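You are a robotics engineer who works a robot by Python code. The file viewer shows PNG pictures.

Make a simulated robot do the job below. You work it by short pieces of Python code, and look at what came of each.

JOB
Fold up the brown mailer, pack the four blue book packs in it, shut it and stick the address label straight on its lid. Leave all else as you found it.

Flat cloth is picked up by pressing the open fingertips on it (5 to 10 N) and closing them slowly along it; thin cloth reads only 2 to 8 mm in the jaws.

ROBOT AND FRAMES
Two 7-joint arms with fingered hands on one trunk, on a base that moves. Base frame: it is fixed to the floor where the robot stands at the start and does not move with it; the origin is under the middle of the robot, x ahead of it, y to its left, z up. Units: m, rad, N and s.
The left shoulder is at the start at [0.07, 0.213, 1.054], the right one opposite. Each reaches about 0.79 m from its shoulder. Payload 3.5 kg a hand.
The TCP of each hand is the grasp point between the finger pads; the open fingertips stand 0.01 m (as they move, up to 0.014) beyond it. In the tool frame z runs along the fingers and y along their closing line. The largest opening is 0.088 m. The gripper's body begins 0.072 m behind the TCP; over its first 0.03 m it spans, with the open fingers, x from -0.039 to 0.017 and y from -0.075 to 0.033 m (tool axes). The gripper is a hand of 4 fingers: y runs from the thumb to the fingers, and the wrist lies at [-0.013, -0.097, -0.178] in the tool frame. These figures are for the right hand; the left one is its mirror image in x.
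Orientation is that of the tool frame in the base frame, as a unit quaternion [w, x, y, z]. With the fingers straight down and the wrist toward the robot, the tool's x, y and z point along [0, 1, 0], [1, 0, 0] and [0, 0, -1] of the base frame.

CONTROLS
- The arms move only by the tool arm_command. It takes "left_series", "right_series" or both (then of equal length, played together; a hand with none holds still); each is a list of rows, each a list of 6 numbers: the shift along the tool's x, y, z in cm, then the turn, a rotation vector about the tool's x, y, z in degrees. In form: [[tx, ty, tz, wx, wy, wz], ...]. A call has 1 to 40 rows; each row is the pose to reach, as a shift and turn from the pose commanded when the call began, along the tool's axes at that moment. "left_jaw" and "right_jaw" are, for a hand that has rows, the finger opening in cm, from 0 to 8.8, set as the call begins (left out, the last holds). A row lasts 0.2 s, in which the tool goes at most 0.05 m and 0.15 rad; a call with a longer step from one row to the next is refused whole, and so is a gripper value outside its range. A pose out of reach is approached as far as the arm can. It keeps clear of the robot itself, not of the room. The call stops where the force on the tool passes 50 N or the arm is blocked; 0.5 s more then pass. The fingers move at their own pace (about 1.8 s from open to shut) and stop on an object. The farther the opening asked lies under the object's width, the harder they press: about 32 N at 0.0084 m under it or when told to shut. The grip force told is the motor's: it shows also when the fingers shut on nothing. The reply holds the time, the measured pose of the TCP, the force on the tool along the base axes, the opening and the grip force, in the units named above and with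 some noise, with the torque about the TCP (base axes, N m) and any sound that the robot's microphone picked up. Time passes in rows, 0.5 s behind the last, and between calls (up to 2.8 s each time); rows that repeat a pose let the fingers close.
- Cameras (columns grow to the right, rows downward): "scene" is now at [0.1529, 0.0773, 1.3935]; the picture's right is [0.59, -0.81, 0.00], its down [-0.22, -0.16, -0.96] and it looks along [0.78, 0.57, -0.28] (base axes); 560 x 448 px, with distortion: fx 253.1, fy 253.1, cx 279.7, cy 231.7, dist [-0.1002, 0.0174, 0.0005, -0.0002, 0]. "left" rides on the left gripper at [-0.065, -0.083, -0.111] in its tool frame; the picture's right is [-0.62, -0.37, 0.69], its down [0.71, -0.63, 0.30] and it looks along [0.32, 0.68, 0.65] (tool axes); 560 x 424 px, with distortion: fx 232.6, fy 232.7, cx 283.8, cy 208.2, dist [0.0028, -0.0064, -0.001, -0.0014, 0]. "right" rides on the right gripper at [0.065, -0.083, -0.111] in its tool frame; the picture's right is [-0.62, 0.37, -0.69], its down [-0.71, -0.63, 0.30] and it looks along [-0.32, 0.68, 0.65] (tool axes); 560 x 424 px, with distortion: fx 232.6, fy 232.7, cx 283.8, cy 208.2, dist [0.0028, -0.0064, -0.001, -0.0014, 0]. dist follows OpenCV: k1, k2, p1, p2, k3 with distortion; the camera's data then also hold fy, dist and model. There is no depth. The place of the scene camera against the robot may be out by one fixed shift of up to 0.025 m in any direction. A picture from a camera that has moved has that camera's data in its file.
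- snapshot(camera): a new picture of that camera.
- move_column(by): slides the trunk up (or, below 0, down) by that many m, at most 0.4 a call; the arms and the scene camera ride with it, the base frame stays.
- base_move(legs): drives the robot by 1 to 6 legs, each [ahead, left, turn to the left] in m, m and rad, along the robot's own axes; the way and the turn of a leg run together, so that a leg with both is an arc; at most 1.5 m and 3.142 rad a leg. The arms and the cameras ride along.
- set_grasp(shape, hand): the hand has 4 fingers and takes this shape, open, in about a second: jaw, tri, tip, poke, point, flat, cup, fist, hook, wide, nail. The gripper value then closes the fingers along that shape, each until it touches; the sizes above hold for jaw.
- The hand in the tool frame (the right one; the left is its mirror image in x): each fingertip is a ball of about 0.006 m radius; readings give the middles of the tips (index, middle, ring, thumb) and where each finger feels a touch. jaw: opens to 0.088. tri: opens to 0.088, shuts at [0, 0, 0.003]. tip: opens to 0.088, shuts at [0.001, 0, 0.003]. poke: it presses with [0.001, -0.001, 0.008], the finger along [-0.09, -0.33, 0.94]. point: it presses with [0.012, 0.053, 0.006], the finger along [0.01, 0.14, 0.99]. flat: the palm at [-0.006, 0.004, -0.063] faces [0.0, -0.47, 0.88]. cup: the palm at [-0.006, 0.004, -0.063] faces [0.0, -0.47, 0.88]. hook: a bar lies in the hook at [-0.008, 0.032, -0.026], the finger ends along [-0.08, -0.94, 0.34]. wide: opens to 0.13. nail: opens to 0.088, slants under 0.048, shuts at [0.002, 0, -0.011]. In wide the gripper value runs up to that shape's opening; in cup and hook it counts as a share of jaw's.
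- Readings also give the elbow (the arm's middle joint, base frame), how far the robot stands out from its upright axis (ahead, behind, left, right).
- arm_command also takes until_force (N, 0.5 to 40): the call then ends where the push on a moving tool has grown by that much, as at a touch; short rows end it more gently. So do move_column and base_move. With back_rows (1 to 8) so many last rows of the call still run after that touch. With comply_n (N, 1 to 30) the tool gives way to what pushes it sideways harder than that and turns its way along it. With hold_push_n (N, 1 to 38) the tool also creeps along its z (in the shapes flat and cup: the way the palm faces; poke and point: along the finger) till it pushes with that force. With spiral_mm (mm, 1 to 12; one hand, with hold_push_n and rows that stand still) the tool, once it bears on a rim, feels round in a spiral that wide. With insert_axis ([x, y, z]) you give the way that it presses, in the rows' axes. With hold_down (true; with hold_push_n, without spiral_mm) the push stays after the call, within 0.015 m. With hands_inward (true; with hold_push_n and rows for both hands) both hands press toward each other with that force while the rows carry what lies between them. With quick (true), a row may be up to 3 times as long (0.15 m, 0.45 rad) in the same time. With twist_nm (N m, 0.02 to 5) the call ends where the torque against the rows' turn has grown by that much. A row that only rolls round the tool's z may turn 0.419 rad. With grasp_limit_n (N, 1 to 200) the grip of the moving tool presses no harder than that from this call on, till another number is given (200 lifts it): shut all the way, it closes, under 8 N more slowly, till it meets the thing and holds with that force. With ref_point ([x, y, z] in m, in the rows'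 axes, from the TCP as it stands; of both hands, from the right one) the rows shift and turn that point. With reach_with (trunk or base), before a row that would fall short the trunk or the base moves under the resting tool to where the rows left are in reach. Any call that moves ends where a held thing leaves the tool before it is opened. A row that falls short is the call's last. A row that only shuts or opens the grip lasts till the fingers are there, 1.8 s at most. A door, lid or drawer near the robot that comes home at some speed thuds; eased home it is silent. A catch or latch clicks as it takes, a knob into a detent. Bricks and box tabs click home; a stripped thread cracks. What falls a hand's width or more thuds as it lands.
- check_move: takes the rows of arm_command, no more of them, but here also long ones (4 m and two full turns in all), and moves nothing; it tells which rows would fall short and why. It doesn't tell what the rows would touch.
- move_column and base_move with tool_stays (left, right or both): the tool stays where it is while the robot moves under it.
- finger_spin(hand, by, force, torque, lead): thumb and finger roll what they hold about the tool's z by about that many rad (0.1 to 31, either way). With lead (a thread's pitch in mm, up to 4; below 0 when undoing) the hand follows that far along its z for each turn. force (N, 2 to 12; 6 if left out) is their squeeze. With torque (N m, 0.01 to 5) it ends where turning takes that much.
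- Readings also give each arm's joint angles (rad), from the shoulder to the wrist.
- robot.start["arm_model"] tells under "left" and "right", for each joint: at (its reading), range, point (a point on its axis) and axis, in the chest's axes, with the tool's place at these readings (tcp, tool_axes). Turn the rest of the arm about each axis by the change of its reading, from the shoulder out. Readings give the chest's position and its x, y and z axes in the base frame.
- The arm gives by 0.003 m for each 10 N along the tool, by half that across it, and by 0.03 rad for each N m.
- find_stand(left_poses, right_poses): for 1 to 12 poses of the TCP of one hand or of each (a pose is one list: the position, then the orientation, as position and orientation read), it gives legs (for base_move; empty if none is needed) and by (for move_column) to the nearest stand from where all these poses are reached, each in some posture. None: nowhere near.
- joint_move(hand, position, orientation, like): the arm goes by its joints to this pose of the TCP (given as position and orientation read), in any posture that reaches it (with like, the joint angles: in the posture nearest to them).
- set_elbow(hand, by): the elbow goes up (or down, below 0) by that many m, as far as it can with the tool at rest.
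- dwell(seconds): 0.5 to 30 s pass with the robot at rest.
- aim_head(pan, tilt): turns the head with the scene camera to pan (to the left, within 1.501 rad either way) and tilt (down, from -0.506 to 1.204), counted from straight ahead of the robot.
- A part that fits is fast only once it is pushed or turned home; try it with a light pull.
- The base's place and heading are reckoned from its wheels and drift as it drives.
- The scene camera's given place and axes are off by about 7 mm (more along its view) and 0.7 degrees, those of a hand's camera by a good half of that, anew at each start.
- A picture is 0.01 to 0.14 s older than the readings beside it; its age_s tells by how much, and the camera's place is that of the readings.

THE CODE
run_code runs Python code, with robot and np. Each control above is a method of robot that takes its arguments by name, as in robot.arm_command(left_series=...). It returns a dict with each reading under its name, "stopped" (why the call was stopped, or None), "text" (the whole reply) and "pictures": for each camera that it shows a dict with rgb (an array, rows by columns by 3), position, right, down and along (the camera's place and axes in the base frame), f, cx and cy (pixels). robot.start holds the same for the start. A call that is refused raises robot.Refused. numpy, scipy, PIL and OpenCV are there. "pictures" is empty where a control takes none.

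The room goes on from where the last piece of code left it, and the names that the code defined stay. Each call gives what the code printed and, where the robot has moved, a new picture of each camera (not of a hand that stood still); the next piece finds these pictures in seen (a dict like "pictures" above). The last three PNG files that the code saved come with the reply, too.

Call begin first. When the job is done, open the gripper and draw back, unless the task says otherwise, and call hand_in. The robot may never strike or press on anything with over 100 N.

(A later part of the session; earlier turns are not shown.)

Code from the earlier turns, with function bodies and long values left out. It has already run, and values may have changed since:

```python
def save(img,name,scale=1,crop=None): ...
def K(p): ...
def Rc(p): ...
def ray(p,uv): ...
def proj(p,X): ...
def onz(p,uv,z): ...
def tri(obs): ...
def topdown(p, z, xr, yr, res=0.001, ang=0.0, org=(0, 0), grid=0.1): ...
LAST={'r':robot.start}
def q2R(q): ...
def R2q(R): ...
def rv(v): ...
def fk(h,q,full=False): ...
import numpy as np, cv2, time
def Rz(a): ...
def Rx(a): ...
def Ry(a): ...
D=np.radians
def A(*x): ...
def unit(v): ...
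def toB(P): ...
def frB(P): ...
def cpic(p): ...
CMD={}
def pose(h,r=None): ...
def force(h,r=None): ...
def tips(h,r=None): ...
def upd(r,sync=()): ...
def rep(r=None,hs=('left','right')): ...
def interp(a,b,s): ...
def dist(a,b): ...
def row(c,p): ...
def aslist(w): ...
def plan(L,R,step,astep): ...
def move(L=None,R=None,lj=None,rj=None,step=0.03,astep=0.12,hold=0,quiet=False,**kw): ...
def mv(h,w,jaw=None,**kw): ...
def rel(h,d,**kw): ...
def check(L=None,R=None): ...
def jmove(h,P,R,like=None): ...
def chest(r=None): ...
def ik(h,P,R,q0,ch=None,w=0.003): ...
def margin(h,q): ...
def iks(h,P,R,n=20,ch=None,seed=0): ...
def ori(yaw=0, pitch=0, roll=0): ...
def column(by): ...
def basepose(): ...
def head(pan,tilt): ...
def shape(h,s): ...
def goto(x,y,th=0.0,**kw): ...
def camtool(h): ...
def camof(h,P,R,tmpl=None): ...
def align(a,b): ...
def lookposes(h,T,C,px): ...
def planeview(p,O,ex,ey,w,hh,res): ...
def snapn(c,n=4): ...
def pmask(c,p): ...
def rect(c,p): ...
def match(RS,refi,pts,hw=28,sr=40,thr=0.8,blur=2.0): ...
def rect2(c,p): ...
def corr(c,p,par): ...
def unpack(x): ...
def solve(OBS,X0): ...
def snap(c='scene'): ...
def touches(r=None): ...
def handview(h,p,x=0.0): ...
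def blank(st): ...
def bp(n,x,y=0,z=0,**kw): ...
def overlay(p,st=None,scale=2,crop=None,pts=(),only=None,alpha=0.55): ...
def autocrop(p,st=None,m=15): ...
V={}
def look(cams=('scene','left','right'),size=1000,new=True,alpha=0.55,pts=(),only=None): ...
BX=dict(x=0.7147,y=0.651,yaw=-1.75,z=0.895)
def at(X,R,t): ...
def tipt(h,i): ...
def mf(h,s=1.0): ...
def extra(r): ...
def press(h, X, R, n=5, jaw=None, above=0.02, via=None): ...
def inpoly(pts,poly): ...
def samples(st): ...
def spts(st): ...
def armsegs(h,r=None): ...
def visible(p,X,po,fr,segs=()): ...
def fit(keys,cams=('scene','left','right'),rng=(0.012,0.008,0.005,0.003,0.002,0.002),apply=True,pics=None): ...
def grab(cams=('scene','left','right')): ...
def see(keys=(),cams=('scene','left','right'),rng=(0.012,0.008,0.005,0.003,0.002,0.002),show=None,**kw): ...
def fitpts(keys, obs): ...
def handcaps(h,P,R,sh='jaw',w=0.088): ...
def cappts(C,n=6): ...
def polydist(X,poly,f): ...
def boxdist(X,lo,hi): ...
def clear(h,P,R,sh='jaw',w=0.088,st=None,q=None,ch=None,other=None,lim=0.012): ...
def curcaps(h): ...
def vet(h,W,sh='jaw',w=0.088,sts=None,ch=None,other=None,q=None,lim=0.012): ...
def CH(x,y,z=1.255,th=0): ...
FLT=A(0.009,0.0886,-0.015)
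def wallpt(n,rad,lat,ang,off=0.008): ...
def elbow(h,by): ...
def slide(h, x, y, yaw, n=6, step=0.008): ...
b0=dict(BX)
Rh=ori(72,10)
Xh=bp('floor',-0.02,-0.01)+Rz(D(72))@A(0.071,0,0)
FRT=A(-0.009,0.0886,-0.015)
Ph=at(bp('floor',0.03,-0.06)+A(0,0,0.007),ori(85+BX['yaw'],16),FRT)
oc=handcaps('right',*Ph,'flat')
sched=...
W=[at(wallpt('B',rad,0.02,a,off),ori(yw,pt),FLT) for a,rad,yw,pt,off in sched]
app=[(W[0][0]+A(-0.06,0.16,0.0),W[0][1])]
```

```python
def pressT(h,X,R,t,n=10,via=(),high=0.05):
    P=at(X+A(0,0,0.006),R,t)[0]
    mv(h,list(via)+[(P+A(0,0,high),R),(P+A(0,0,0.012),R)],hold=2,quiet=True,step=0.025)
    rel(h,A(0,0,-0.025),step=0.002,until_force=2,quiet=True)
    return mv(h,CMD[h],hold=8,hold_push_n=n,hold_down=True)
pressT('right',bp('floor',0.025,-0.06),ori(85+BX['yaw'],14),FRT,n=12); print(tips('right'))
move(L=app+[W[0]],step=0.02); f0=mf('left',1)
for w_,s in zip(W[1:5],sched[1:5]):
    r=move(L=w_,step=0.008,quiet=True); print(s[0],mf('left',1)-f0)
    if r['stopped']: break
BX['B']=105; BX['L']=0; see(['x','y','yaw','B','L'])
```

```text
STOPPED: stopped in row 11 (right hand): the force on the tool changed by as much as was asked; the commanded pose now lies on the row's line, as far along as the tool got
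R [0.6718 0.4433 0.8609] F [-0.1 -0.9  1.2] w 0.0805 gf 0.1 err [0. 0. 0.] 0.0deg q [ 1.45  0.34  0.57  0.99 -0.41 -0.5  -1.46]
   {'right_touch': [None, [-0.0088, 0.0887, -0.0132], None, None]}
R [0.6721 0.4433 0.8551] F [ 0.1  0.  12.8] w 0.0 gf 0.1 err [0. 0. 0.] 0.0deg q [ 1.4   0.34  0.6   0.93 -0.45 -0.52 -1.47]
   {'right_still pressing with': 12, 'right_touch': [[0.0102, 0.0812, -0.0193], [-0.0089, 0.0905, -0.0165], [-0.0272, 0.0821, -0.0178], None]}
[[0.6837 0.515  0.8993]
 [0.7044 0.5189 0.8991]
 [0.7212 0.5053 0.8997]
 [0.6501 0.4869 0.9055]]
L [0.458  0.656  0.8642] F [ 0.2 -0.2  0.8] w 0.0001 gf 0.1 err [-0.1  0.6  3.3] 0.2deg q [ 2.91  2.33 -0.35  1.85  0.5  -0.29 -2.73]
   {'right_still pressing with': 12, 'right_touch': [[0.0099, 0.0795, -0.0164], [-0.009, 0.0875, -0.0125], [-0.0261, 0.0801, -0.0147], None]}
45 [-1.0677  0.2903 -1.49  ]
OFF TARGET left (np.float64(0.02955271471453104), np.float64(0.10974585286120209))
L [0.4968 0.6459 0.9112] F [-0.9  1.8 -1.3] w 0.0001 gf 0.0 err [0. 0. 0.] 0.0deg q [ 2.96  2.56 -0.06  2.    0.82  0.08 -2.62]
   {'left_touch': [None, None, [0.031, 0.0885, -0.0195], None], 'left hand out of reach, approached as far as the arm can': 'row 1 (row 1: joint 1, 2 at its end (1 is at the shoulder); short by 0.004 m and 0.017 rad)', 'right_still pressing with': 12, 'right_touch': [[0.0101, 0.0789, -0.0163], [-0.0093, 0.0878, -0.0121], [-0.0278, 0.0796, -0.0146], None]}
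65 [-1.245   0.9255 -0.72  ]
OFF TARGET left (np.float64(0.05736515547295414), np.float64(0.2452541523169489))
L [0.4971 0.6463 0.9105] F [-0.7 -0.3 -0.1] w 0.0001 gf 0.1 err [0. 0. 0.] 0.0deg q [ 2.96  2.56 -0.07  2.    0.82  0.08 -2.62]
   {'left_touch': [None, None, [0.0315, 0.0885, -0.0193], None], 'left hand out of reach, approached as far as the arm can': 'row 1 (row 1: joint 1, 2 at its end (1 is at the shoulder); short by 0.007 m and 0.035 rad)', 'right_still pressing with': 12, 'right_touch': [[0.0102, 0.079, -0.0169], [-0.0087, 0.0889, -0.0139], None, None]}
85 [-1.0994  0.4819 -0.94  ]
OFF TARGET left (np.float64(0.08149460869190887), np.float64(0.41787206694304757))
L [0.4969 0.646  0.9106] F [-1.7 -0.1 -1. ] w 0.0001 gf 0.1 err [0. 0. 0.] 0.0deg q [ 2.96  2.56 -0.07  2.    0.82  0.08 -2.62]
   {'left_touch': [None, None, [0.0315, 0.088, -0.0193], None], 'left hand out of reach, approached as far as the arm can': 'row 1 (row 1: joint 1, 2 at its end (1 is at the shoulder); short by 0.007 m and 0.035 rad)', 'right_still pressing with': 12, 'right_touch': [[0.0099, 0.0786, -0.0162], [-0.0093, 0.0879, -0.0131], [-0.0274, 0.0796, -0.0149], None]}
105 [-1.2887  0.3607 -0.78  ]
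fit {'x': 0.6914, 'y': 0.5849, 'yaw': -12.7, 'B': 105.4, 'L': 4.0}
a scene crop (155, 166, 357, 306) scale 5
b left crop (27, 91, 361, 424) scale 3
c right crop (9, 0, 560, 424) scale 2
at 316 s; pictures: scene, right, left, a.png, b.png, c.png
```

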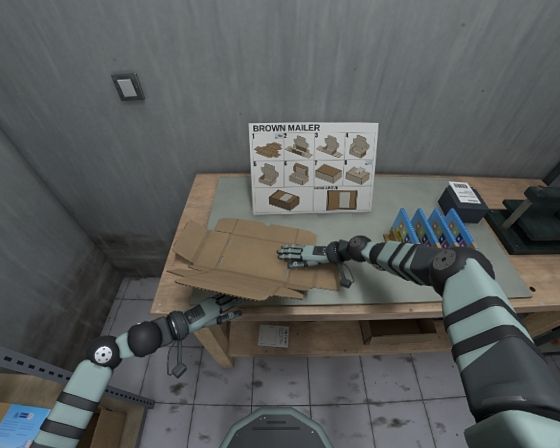

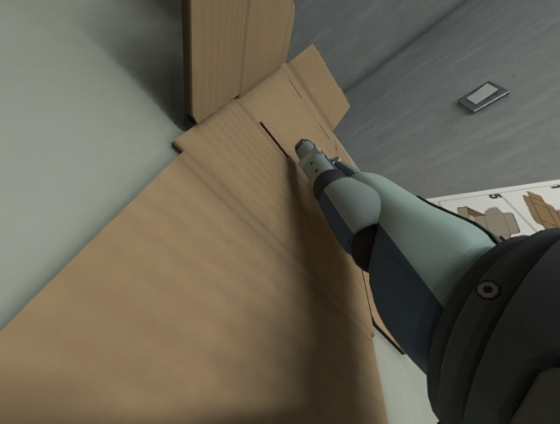

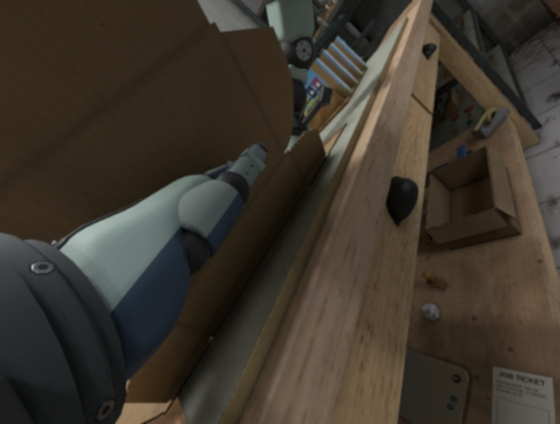

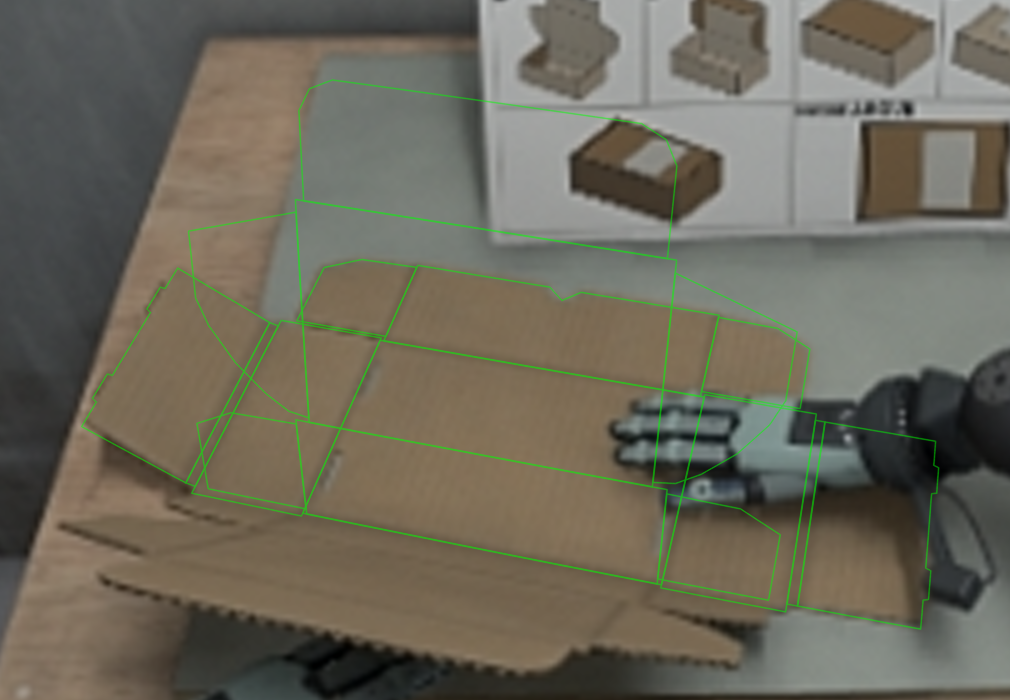

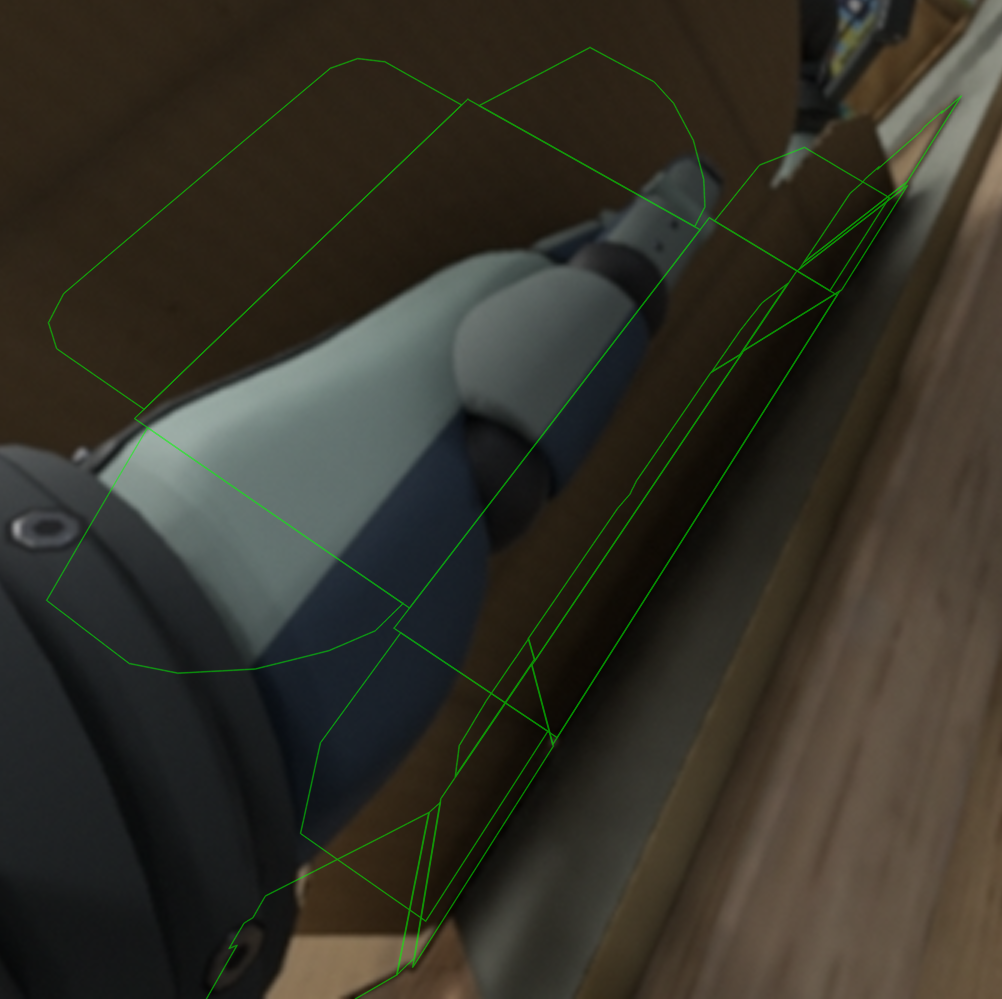

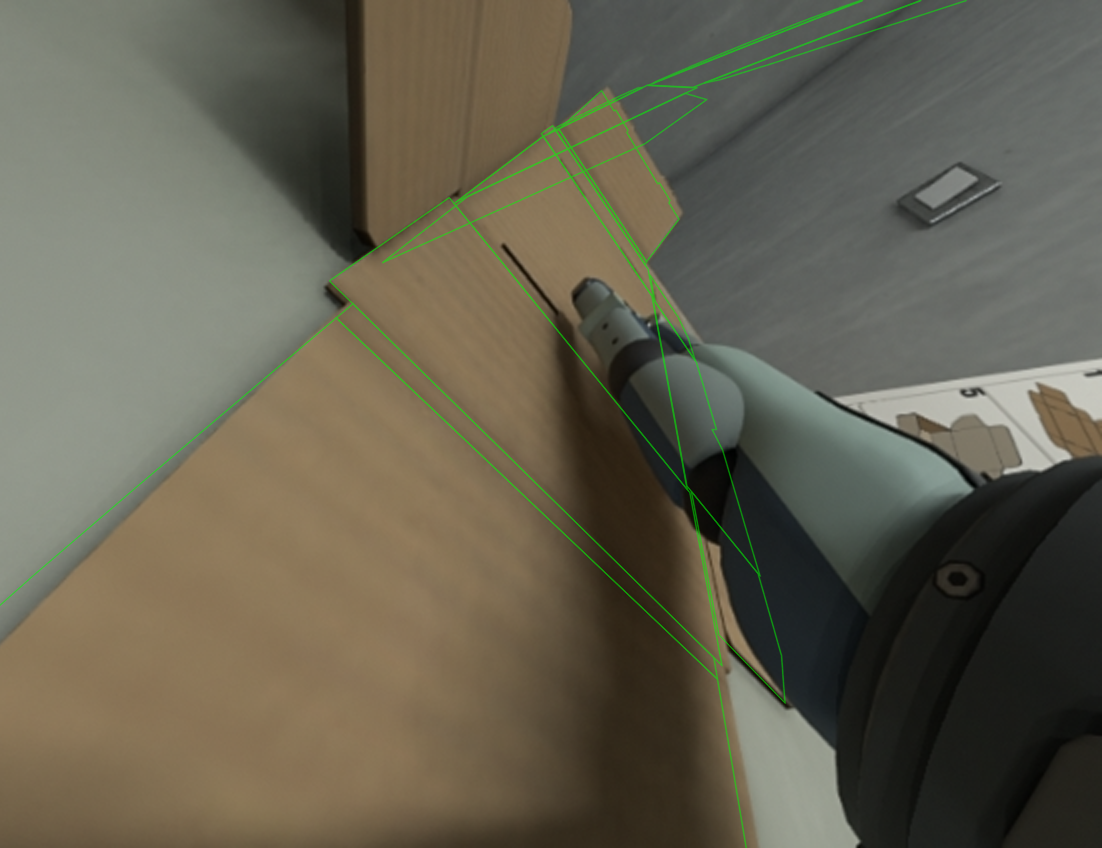

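```python
BX.update(B=48,L=0)
move(L=[W[0],(W[0][0]+A(-0.05,0.17,0.02),W[0][1]),(A(0.42,0.86,1.05),ori(-55,25))],step=0.02)
def jpath(h,q1,q0=None):
    q0=np.array(LAST['r'][h+'_joint angles']) if q0 is None else q0; C,CR=chest()
    for s in np.linspace(0,1,6):
        P,T,pts,_=fk(h,q0+(q1-q0)*s,True); print(np.round(C+CR@P,3),'elbow',np.round(C+CR@pts[3],2),'wrist',np.round(C+CR@pts[5],2))
Pj,Rj=A(0.45,0.82,1.05),ori(-55,25)
q,e=ik('left',Pj,Rj,A(1.2,1.2,1.2,2.1,0,-0.3,-2.1)); print(q,e); jpath('left',q)
```

```text
L [0.4214 0.8594 1.0498] F [-0.6 -0.4 -0.3] w 0.0001 gf 0.0 err [ 1.4 -0.6 -0.2] 0.2deg q [ 2.03  2.07  1.13  2.15  0.87 -0.58 -2.22]
   {'right_still pressing with': 12, 'right_touch': [[0.0103, 0.0803, -0.0163], [-0.0086, 0.089, -0.0138], [-0.0272, 0.0815, -0.0147], None]}
[ 1.2867  1.8697  1.5173  2.216   0.3297 -0.4788 -2.0203] 4.534749099363598e-05
[0.42  0.857 1.051] elbow [0.06 1.01 1.2 ] wrist [0.34 1.   1.17]
[0.425 0.859 1.052] elbow [0.07 1.02 1.23] wrist [0.34 1.   1.18]
[0.432 0.856 1.052] elbow [0.07 1.02 1.25] wrist [0.35 0.99 1.18]
[0.438 0.848 1.052] elbow [0.08 1.03 1.26] wrist [0.35 0.98 1.18]
[0.445 0.836 1.051] elbow [0.09 1.03 1.27] wrist [0.36 0.97 1.18]
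[0.45 0.82 1.05] elbow [0.11 1.03 1.28] wrist [0.37 0.96 1.17]
at 321 s; pictures: scene, left
```

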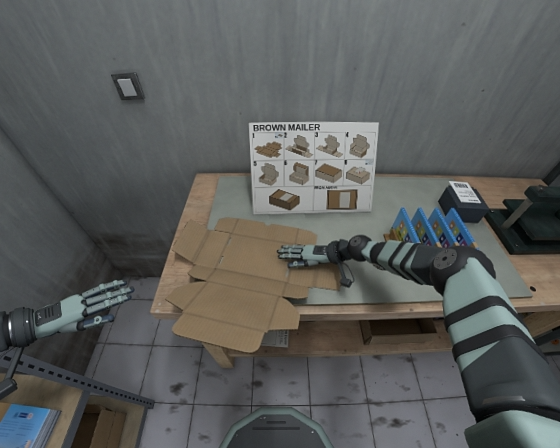

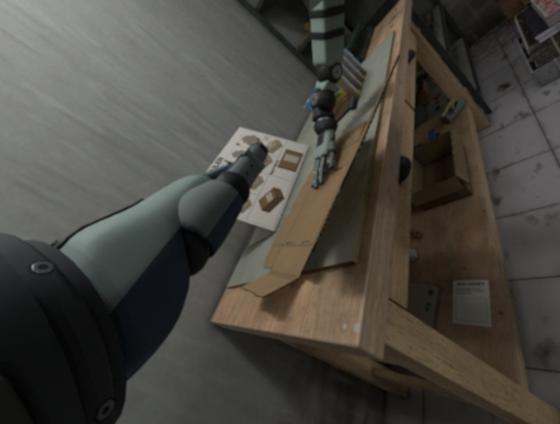

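```python
Pj,Rj=A(0.38,0.83,0.86),W[0][1]
move(L=(Pj,Rj))
q,e=ik('left',Pj,Rj,A(0.9,1.3,0.9,1.6,-0.8,-0.7,-2.1)); print(q,e); jpath('left',q)
```

```text
L [0.3817 0.828  0.8595] F [ 0.1  0.9 -0.7] w 0.0001 gf 0.0 err [ 1.7 -2.  -0.5] 0.2deg q [ 2.42  2.06  0.04  1.67  0.47 -0.84 -2.78]
   {'right_still pressing with': 12, 'right_touch': [[0.0105, 0.0789, -0.0163], [-0.009, 0.0894, -0.0141], [-0.027, 0.0803, -0.0159], None]}
[ 0.8237  1.3673  0.8618  1.6086 -0.8797 -0.7681 -2.1036] 1.4488940431288877e-05
[0.382 0.827 0.86 ] elbow [0.1  1.   1.15] wrist [0.3  0.99 0.94]
[0.371 0.896 0.858] elbow [0.1  1.02 1.2 ] wrist [0.28 1.04 0.97]
[0.374 0.93  0.865] elbow [0.12 1.03 1.23] wrist [0.28 1.06 0.99]
[0.385 0.925 0.868] elbow [0.16 1.04 1.25] wrist [0.3  1.06 0.99]
[0.39  0.887 0.864] elbow [0.19 1.04 1.23] wrist [0.31 1.04 0.97]
[0.38 0.83 0.86] elbow [0.21 1.03 1.2 ] wrist [0.3  1.   0.94]
at 323 s; pictures: scene, right, left
```

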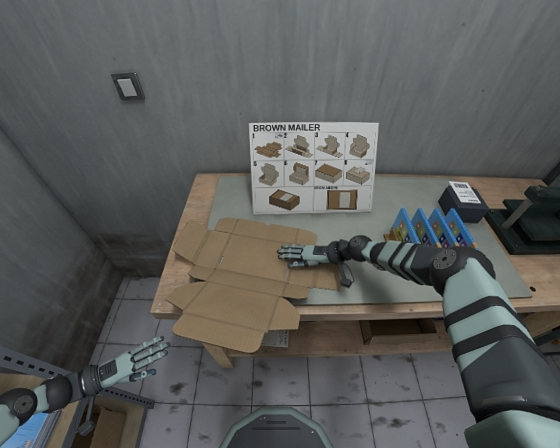

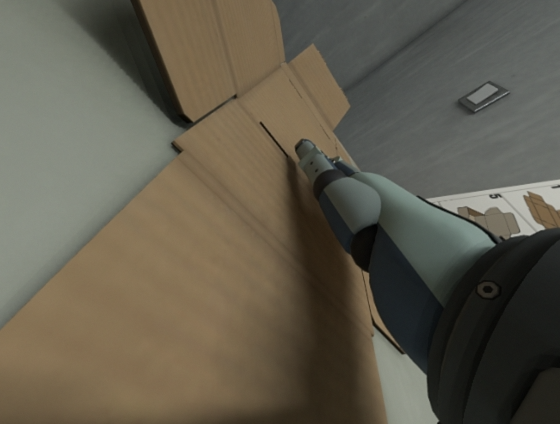

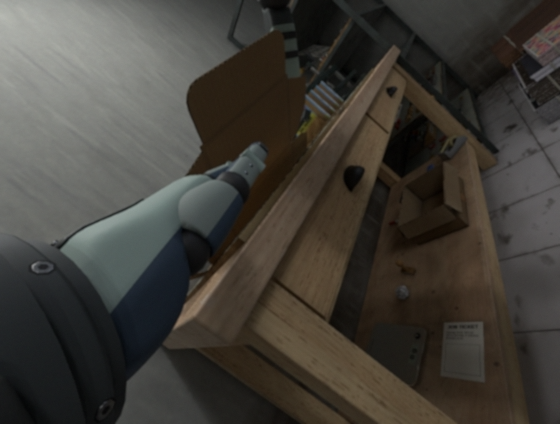

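```python
jmove('left',Pj,Rj,like=q)
move(L=W[0],step=0.02); f0=mf('left',1); check(L=W[1:])
def ok(r): return not r['stopped'] and not any('out of reach' in k for k in r)
for w_,s in zip(W[1:5],sched[1:5]):
    r=move(L=w_,step=0.008,quiet=True); print(s[0],mf('left',1)-f0,np.round(r['left_joint angles'],2))
    if not ok(r): break
BX['B']=s[0]; BX['L']=0; see(['x','y','yaw','B','L'])
```

```text
L [0.3799 0.8305 0.8601] F [ 0.8 -0.5  0.2] w 0.0001 gf 0.0 err [-0.1  0.5  0.1] 0.3deg q [ 0.94  1.36  0.72  1.62 -0.92 -0.74 -2.09]
   {'right_still pressing with': 12, 'right_touch': [[0.0099, 0.0787, -0.0158], [-0.0086, 0.0882, -0.0128], [-0.0265, 0.0812, -0.0148], None]}
L [0.4588 0.6555 0.8612] F [ 0.1 -0.7  0.1] w 0.0001 gf 0.1 err [0.7 0.  0.3] 0.3deg q [ 1.    1.03  0.86  1.84 -0.69 -0.24 -2.22]
   {'right_still pressing with': 12, 'right_touch': [[0.0093, 0.0783, -0.0159], [-0.0085, 0.0879, -0.0132], [-0.0277, 0.0807, -0.0147], None]}
every row is in reach
left fingertips at the last pose, as now bent (base frame): [[0.349, 0.782, 0.968], [0.358, 0.799, 0.957], [0.36, 0.817, 0.966], [0.31, 0.769, 0.986]]
45 [-0.9307  0.182  -1.12  ] [ 1.2   1.08  0.88  2.01 -0.51 -0.01 -2.16]
65 [-2.2819  0.3622  0.17  ] [ 1.32  1.06  0.91  2.09 -0.38  0.2  -2.04]
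85 [-2.1714 -0.1092 -0.62  ] [ 1.4   1.    0.99  2.1  -0.18  0.38 -1.86]
105 [-1.8489  0.2256 -0.01  ] [ 1.56  0.87  1.03  2.05  0.18  0.45 -1.52]
fit {'x': 0.6896, 'y': 0.5847, 'yaw': -12.6, 'B': 104.8, 'L': 3.6}
a scene crop (155, 167, 357, 306) scale 5
b left crop (0, 0, 410, 424) scale 2
c right crop (0, 0, 560, 424) scale 2
at 341 s; pictures: scene, left, a.png, b.png, c.png
```

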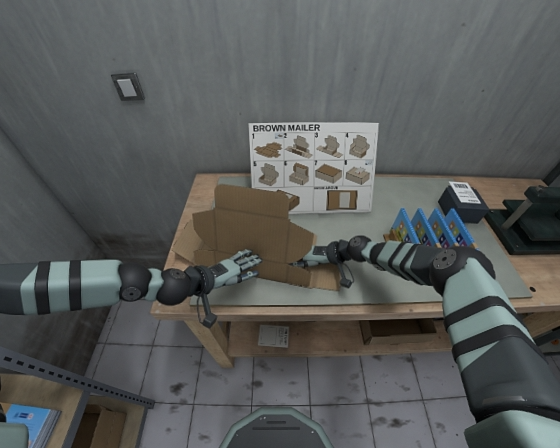

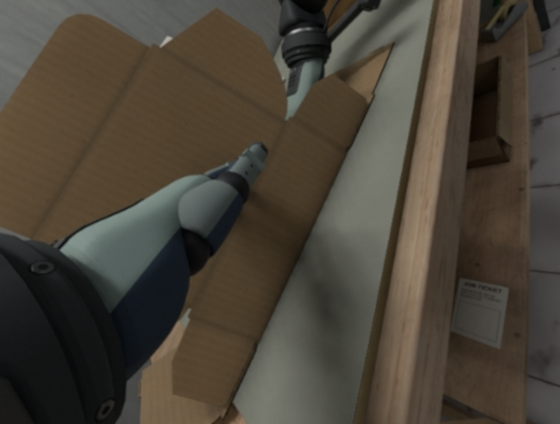

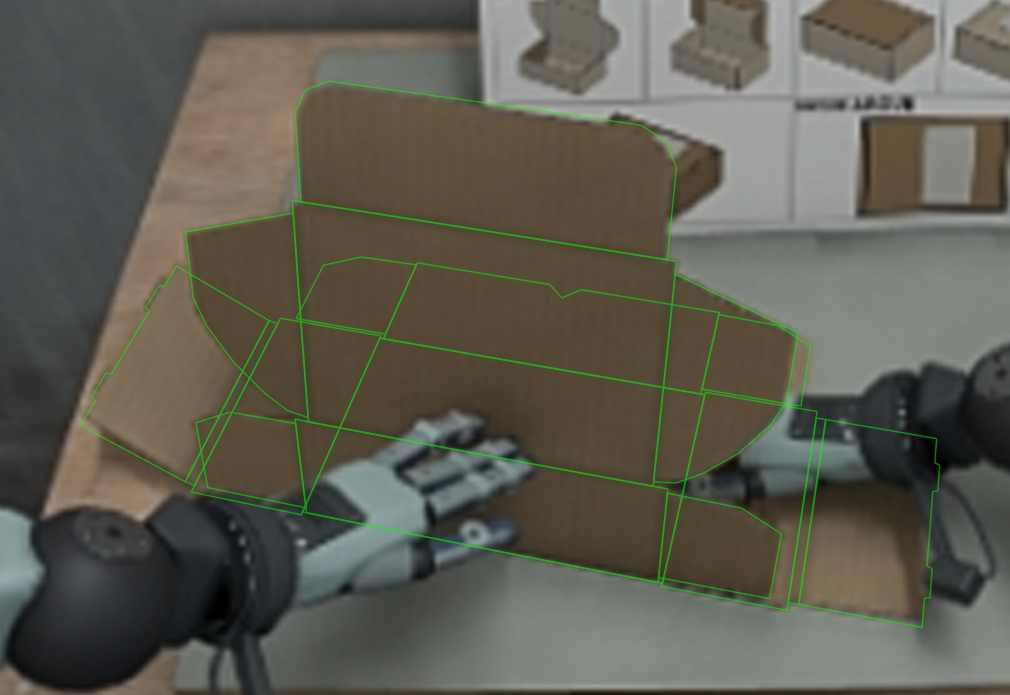

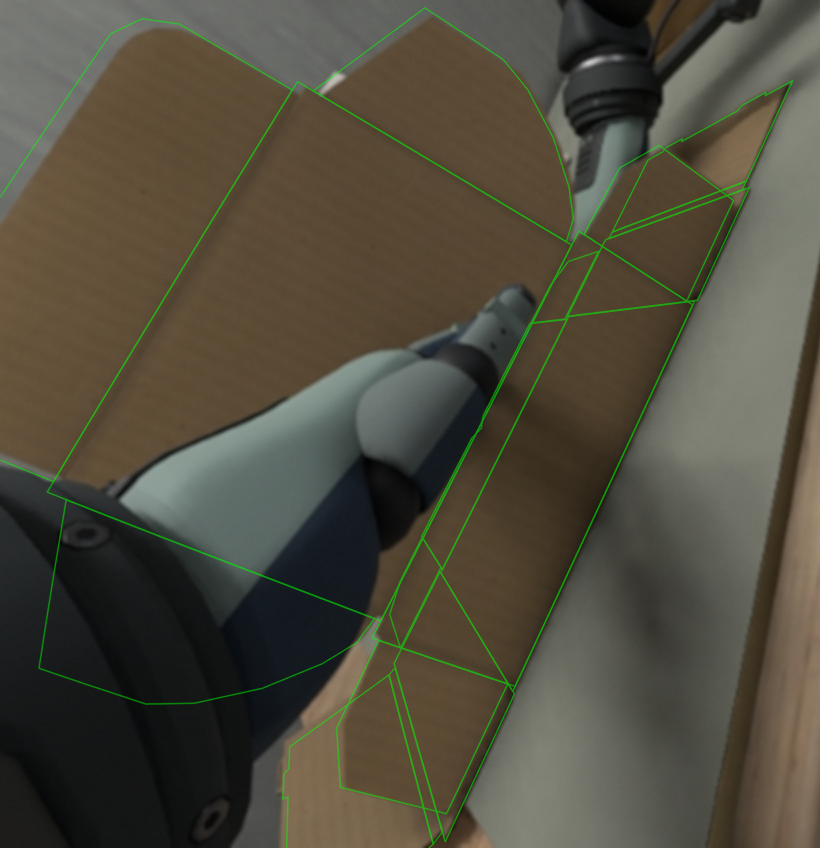

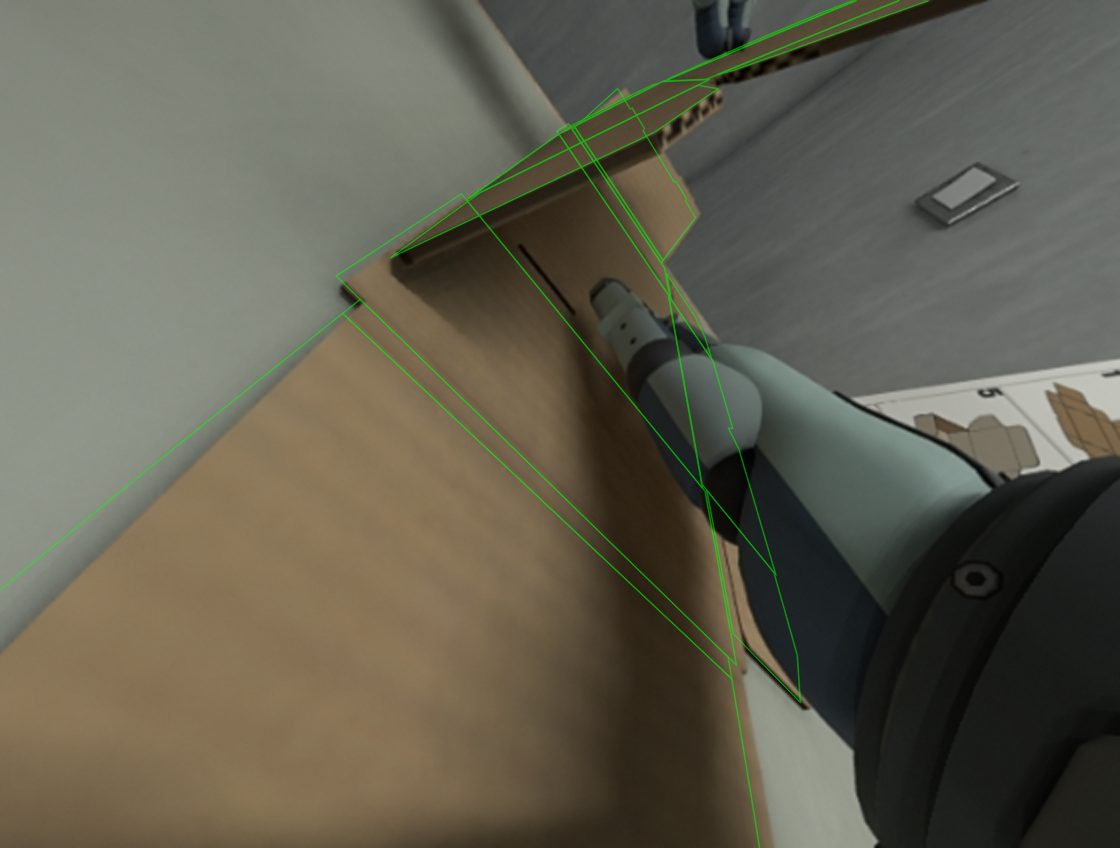

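```python
def scan(key,vals,cams=('scene','left','right')):
    # score an angle by edge strength along the model's outline
    out=[]; segs=armsegs('left')+armsegs('right'); G={}
    for c in cams:
        lab=cv2.GaussianBlur(cv2.cvtColor(V[c]['rgb'],cv2.COLOR_RGB2LAB).astype(np.float32),(0,0),1.5)*A(1,2.5,2.5)
        G[c]=(cv2.Sobel(lab,-1,1,0)/8,cv2.Sobel(lab,-1,0,1)/8)
    for v in vals:
        X,T,po,fr=spts({**BX,key:v}); s=0
        for c in cams:
            p=V[c]; uv=proj(p,X); t=proj(p,X+0.001*T)-uv; H,W_=p['rgb'].shape[:2]
            k=visible(p,X,po,fr,segs)&np.isfinite(uv).all(1)&np.isfinite(t).all(1); k&=(np.nan_to_num(uv)>2).all(1)&(np.nan_to_num(uv)<[W_-2,H-2]).all(1)
            u=np.round(uv[k]).astype(int); n=t[k]/np.linalg.norm(t[k],axis=1)[:,None]
            g=np.linalg.norm(-G[c][0][u[:,1],u[:,0]]*n[:,1:2]+G[c][1][u[:,1],u[:,0]]*n[:,:1],axis=1); s+=(np.minimum(g,5)-1.5).sum()
        out.append(s)
    BX[key]=float(vals[int(np.argmax(out))]); print('scan',key,BX[key]); return out
move(L=[W[3],W[2],W[1]],step=0.008,hold=4)
grab(); BX['L']=0; scan('B',np.arange(44,100,2)); fit(['B','L'],rng=(0.006,0.004,0.002)); look(('scene','left'),new=False); print(mf('left')-f0,LAST['r'].get('left_touch'))
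```

```text
L [0.4954 0.6454 0.9075] F [-0.1  0.4  0.6] w 0.0001 gf 0.0 err [ 0.6 -1.3  1.2] 0.3deg q [ 1.21  1.08  0.87  2.02 -0.52 -0.   -2.15]
   {'right_still pressing with': 12, 'right_touch': [[0.0098, 0.0797, -0.0162], [-0.009, 0.0875, -0.0133], None, None]}
scan B 62.0
fit {'B': 62.9, 'L': -2.1}
a scene crop (152, 202, 357, 306) scale 5
b left crop (0, 0, 360, 424) scale 2
[ 0.1141 -0.0866  0.06  ] None
at 346 s; pictures: scene, right, left, a.png, b.png
```

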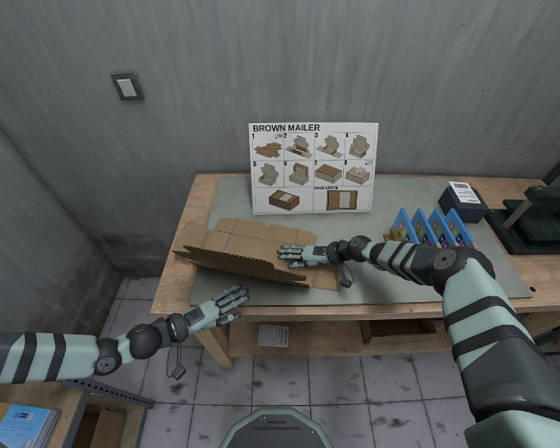

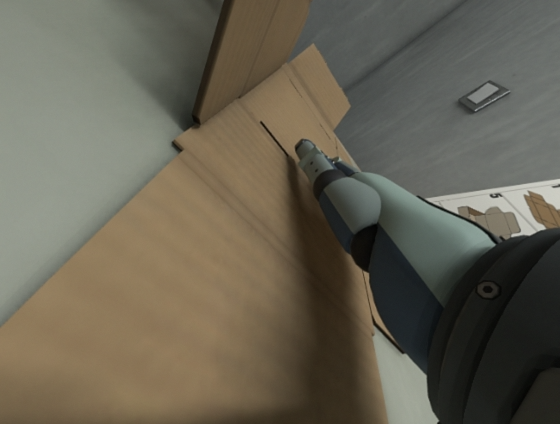

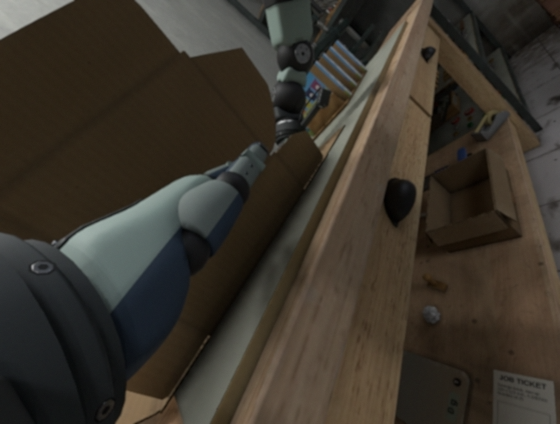

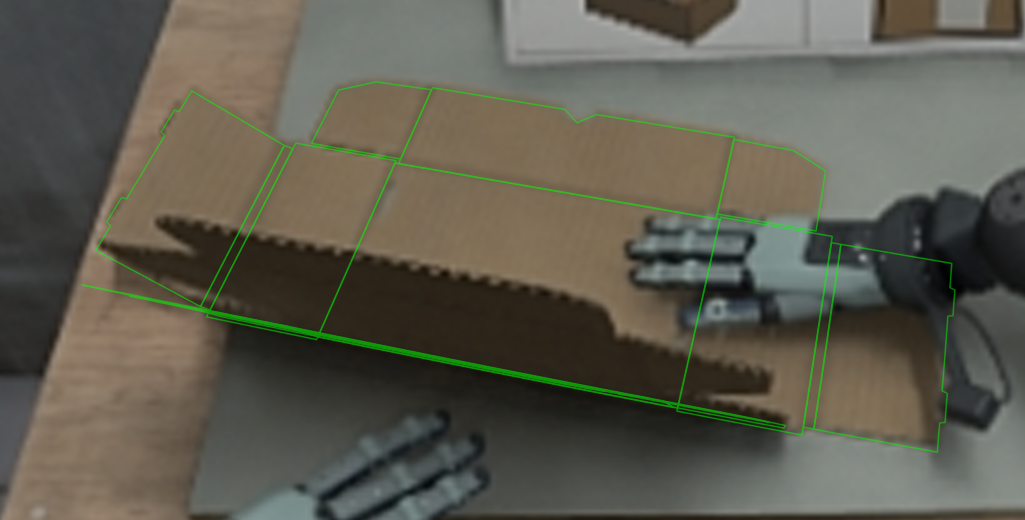

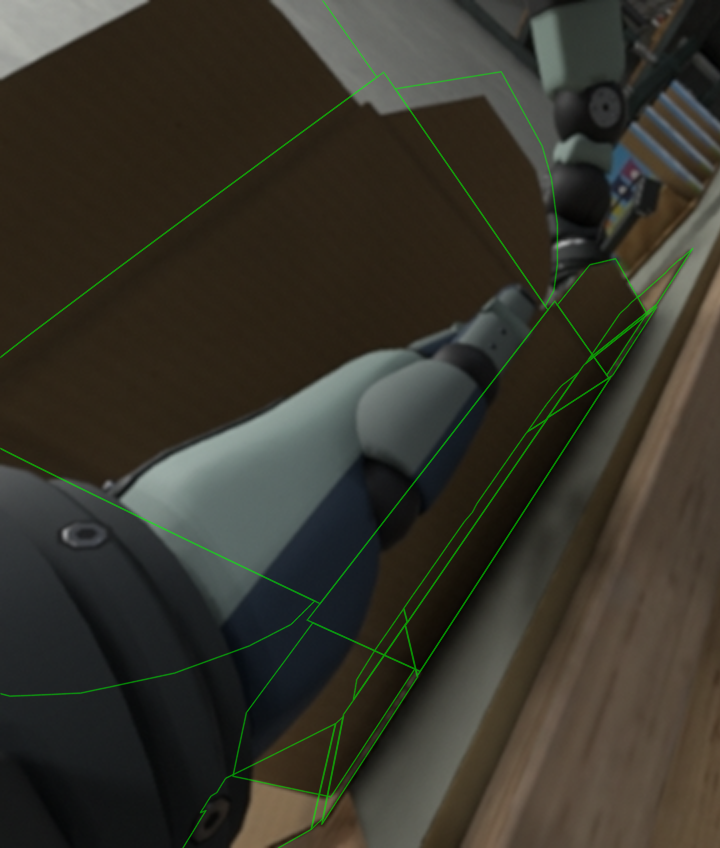

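```python
for b,l in ((70,2),(66,8),(72,0)):
    BX.update(B=b,L=l); fit(['B','L'],rng=(0.008,0.005,0.003,0.002))
look(new=False)
```

```text
fit {'B': 68.5, 'L': 3.5}
fit {'B': 62.7, 'L': 13.4}
fit {'B': 70.0, 'L': 2.6}
a scene crop (155, 202, 357, 306) scale 5
b left crop (0, 0, 360, 424) scale 2
c right crop (0, 0, 420, 424) scale 2
at 346 s; pictures: a.png, b.png, c.png
```

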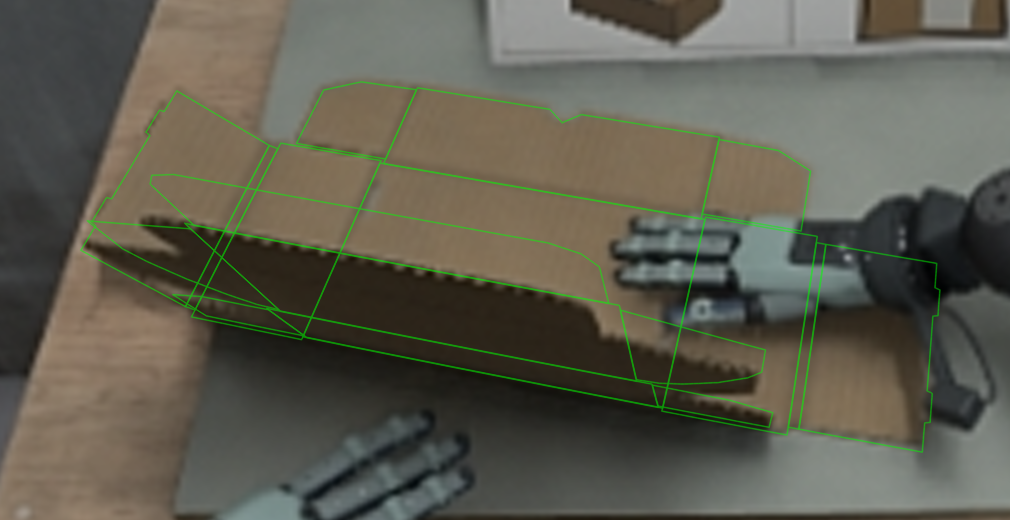

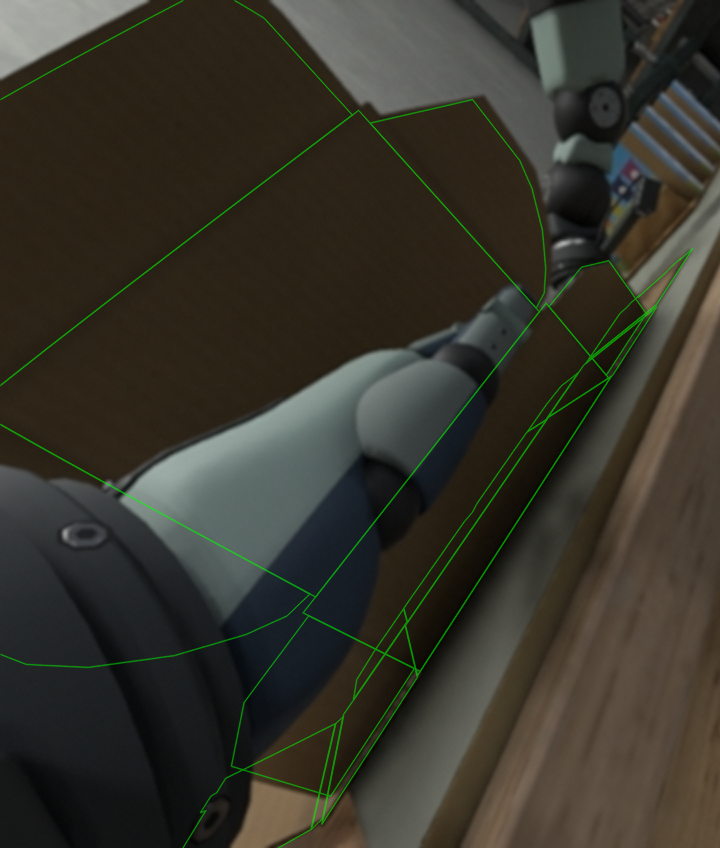

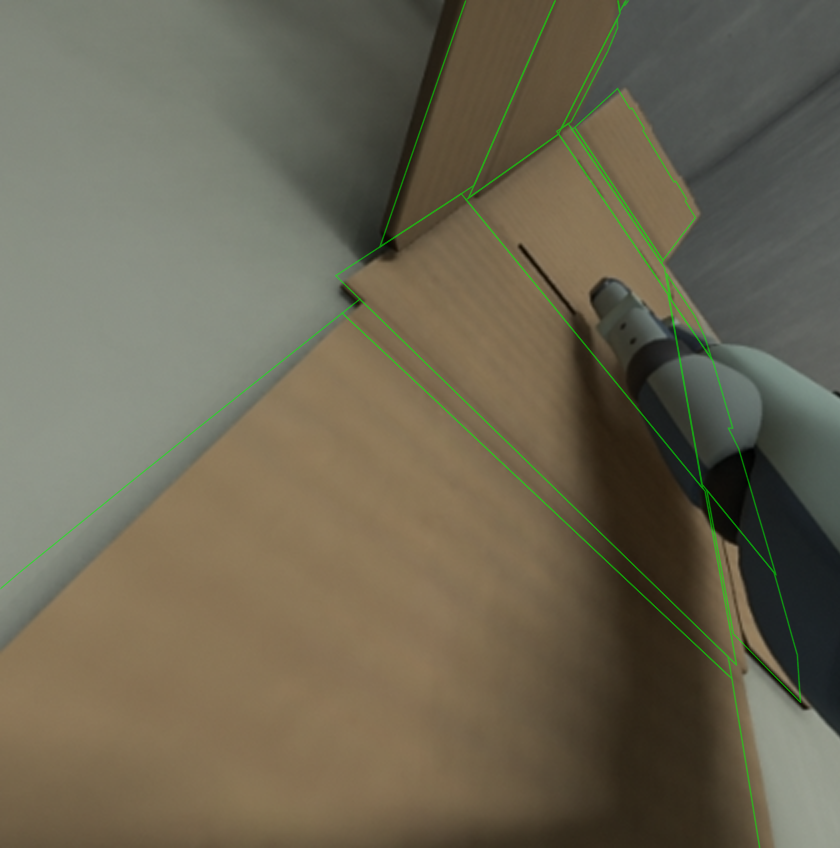

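```python
W8=at(wallpt('B',0.08,0.02,128,0.008),ori(-42,0),FLT)
move(L=[W[2],W[3],W[4],W[5],W8],step=0.008,hold=6); print(mf('left',2)-f0)
BX.update(B=128,L=2); see(['B','L'],show=('scene',),rng=(0.008,0.005,0.003,0.002))
move(L=[W[5],W[4],W[3],W[2]],step=0.008,hold=4)
grab(); BX['L']=0; scan('B',np.arange(74,110,1.5),cams=('scene','left')); fit(['B','L'],rng=(0.004,0.003,0.002)); look(('scene','left'),new=False); print(mf('left')-f0,LAST['r'].get('left_touch'))
```

```text
L [0.5889 0.6219 0.9499] F [-1.4  1.5  0.7] w 0.0001 gf 0.1 err [ 0.5 -1.4  1.9] 0.3deg q [ 1.69  0.69  1.06  1.9   0.52  0.3  -1.24]
   {'left_touch': [None, None, [0.0317, 0.0878, -0.02], None], 'right_still pressing with': 12, 'right_touch': [[0.0106, 0.0797, -0.0164], [-0.0093, 0.0884, -0.0126], None, None]}
[-1.2936  0.7274  1.19  ]
fit {'B': 124.6, 'L': 4.8}
a scene crop (155, 160, 357, 306) scale 5
L [0.5193 0.6399 0.9274] F [ 0.5 -1.  -0.8] w 0.0001 gf 0.0 err [-1.2  0.9 -0. ] 0.2deg q [ 1.34  1.07  0.9   2.1  -0.37  0.2  -2.04]
   {'right_still pressing with': 12, 'right_touch': [[0.0097, 0.079, -0.0163], [-0.009, 0.0874, -0.0131], None, None]}
scan B 96.5
fit {'B': 94.7, 'L': 2.1}
a scene crop (155, 177, 357, 306) scale 5
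b left crop (0, 37, 381, 424) scale 2
[-0.0195 -0.1123 -0.35  ] None
at 358 s; pictures: scene, right, left, a.png, b.png
```

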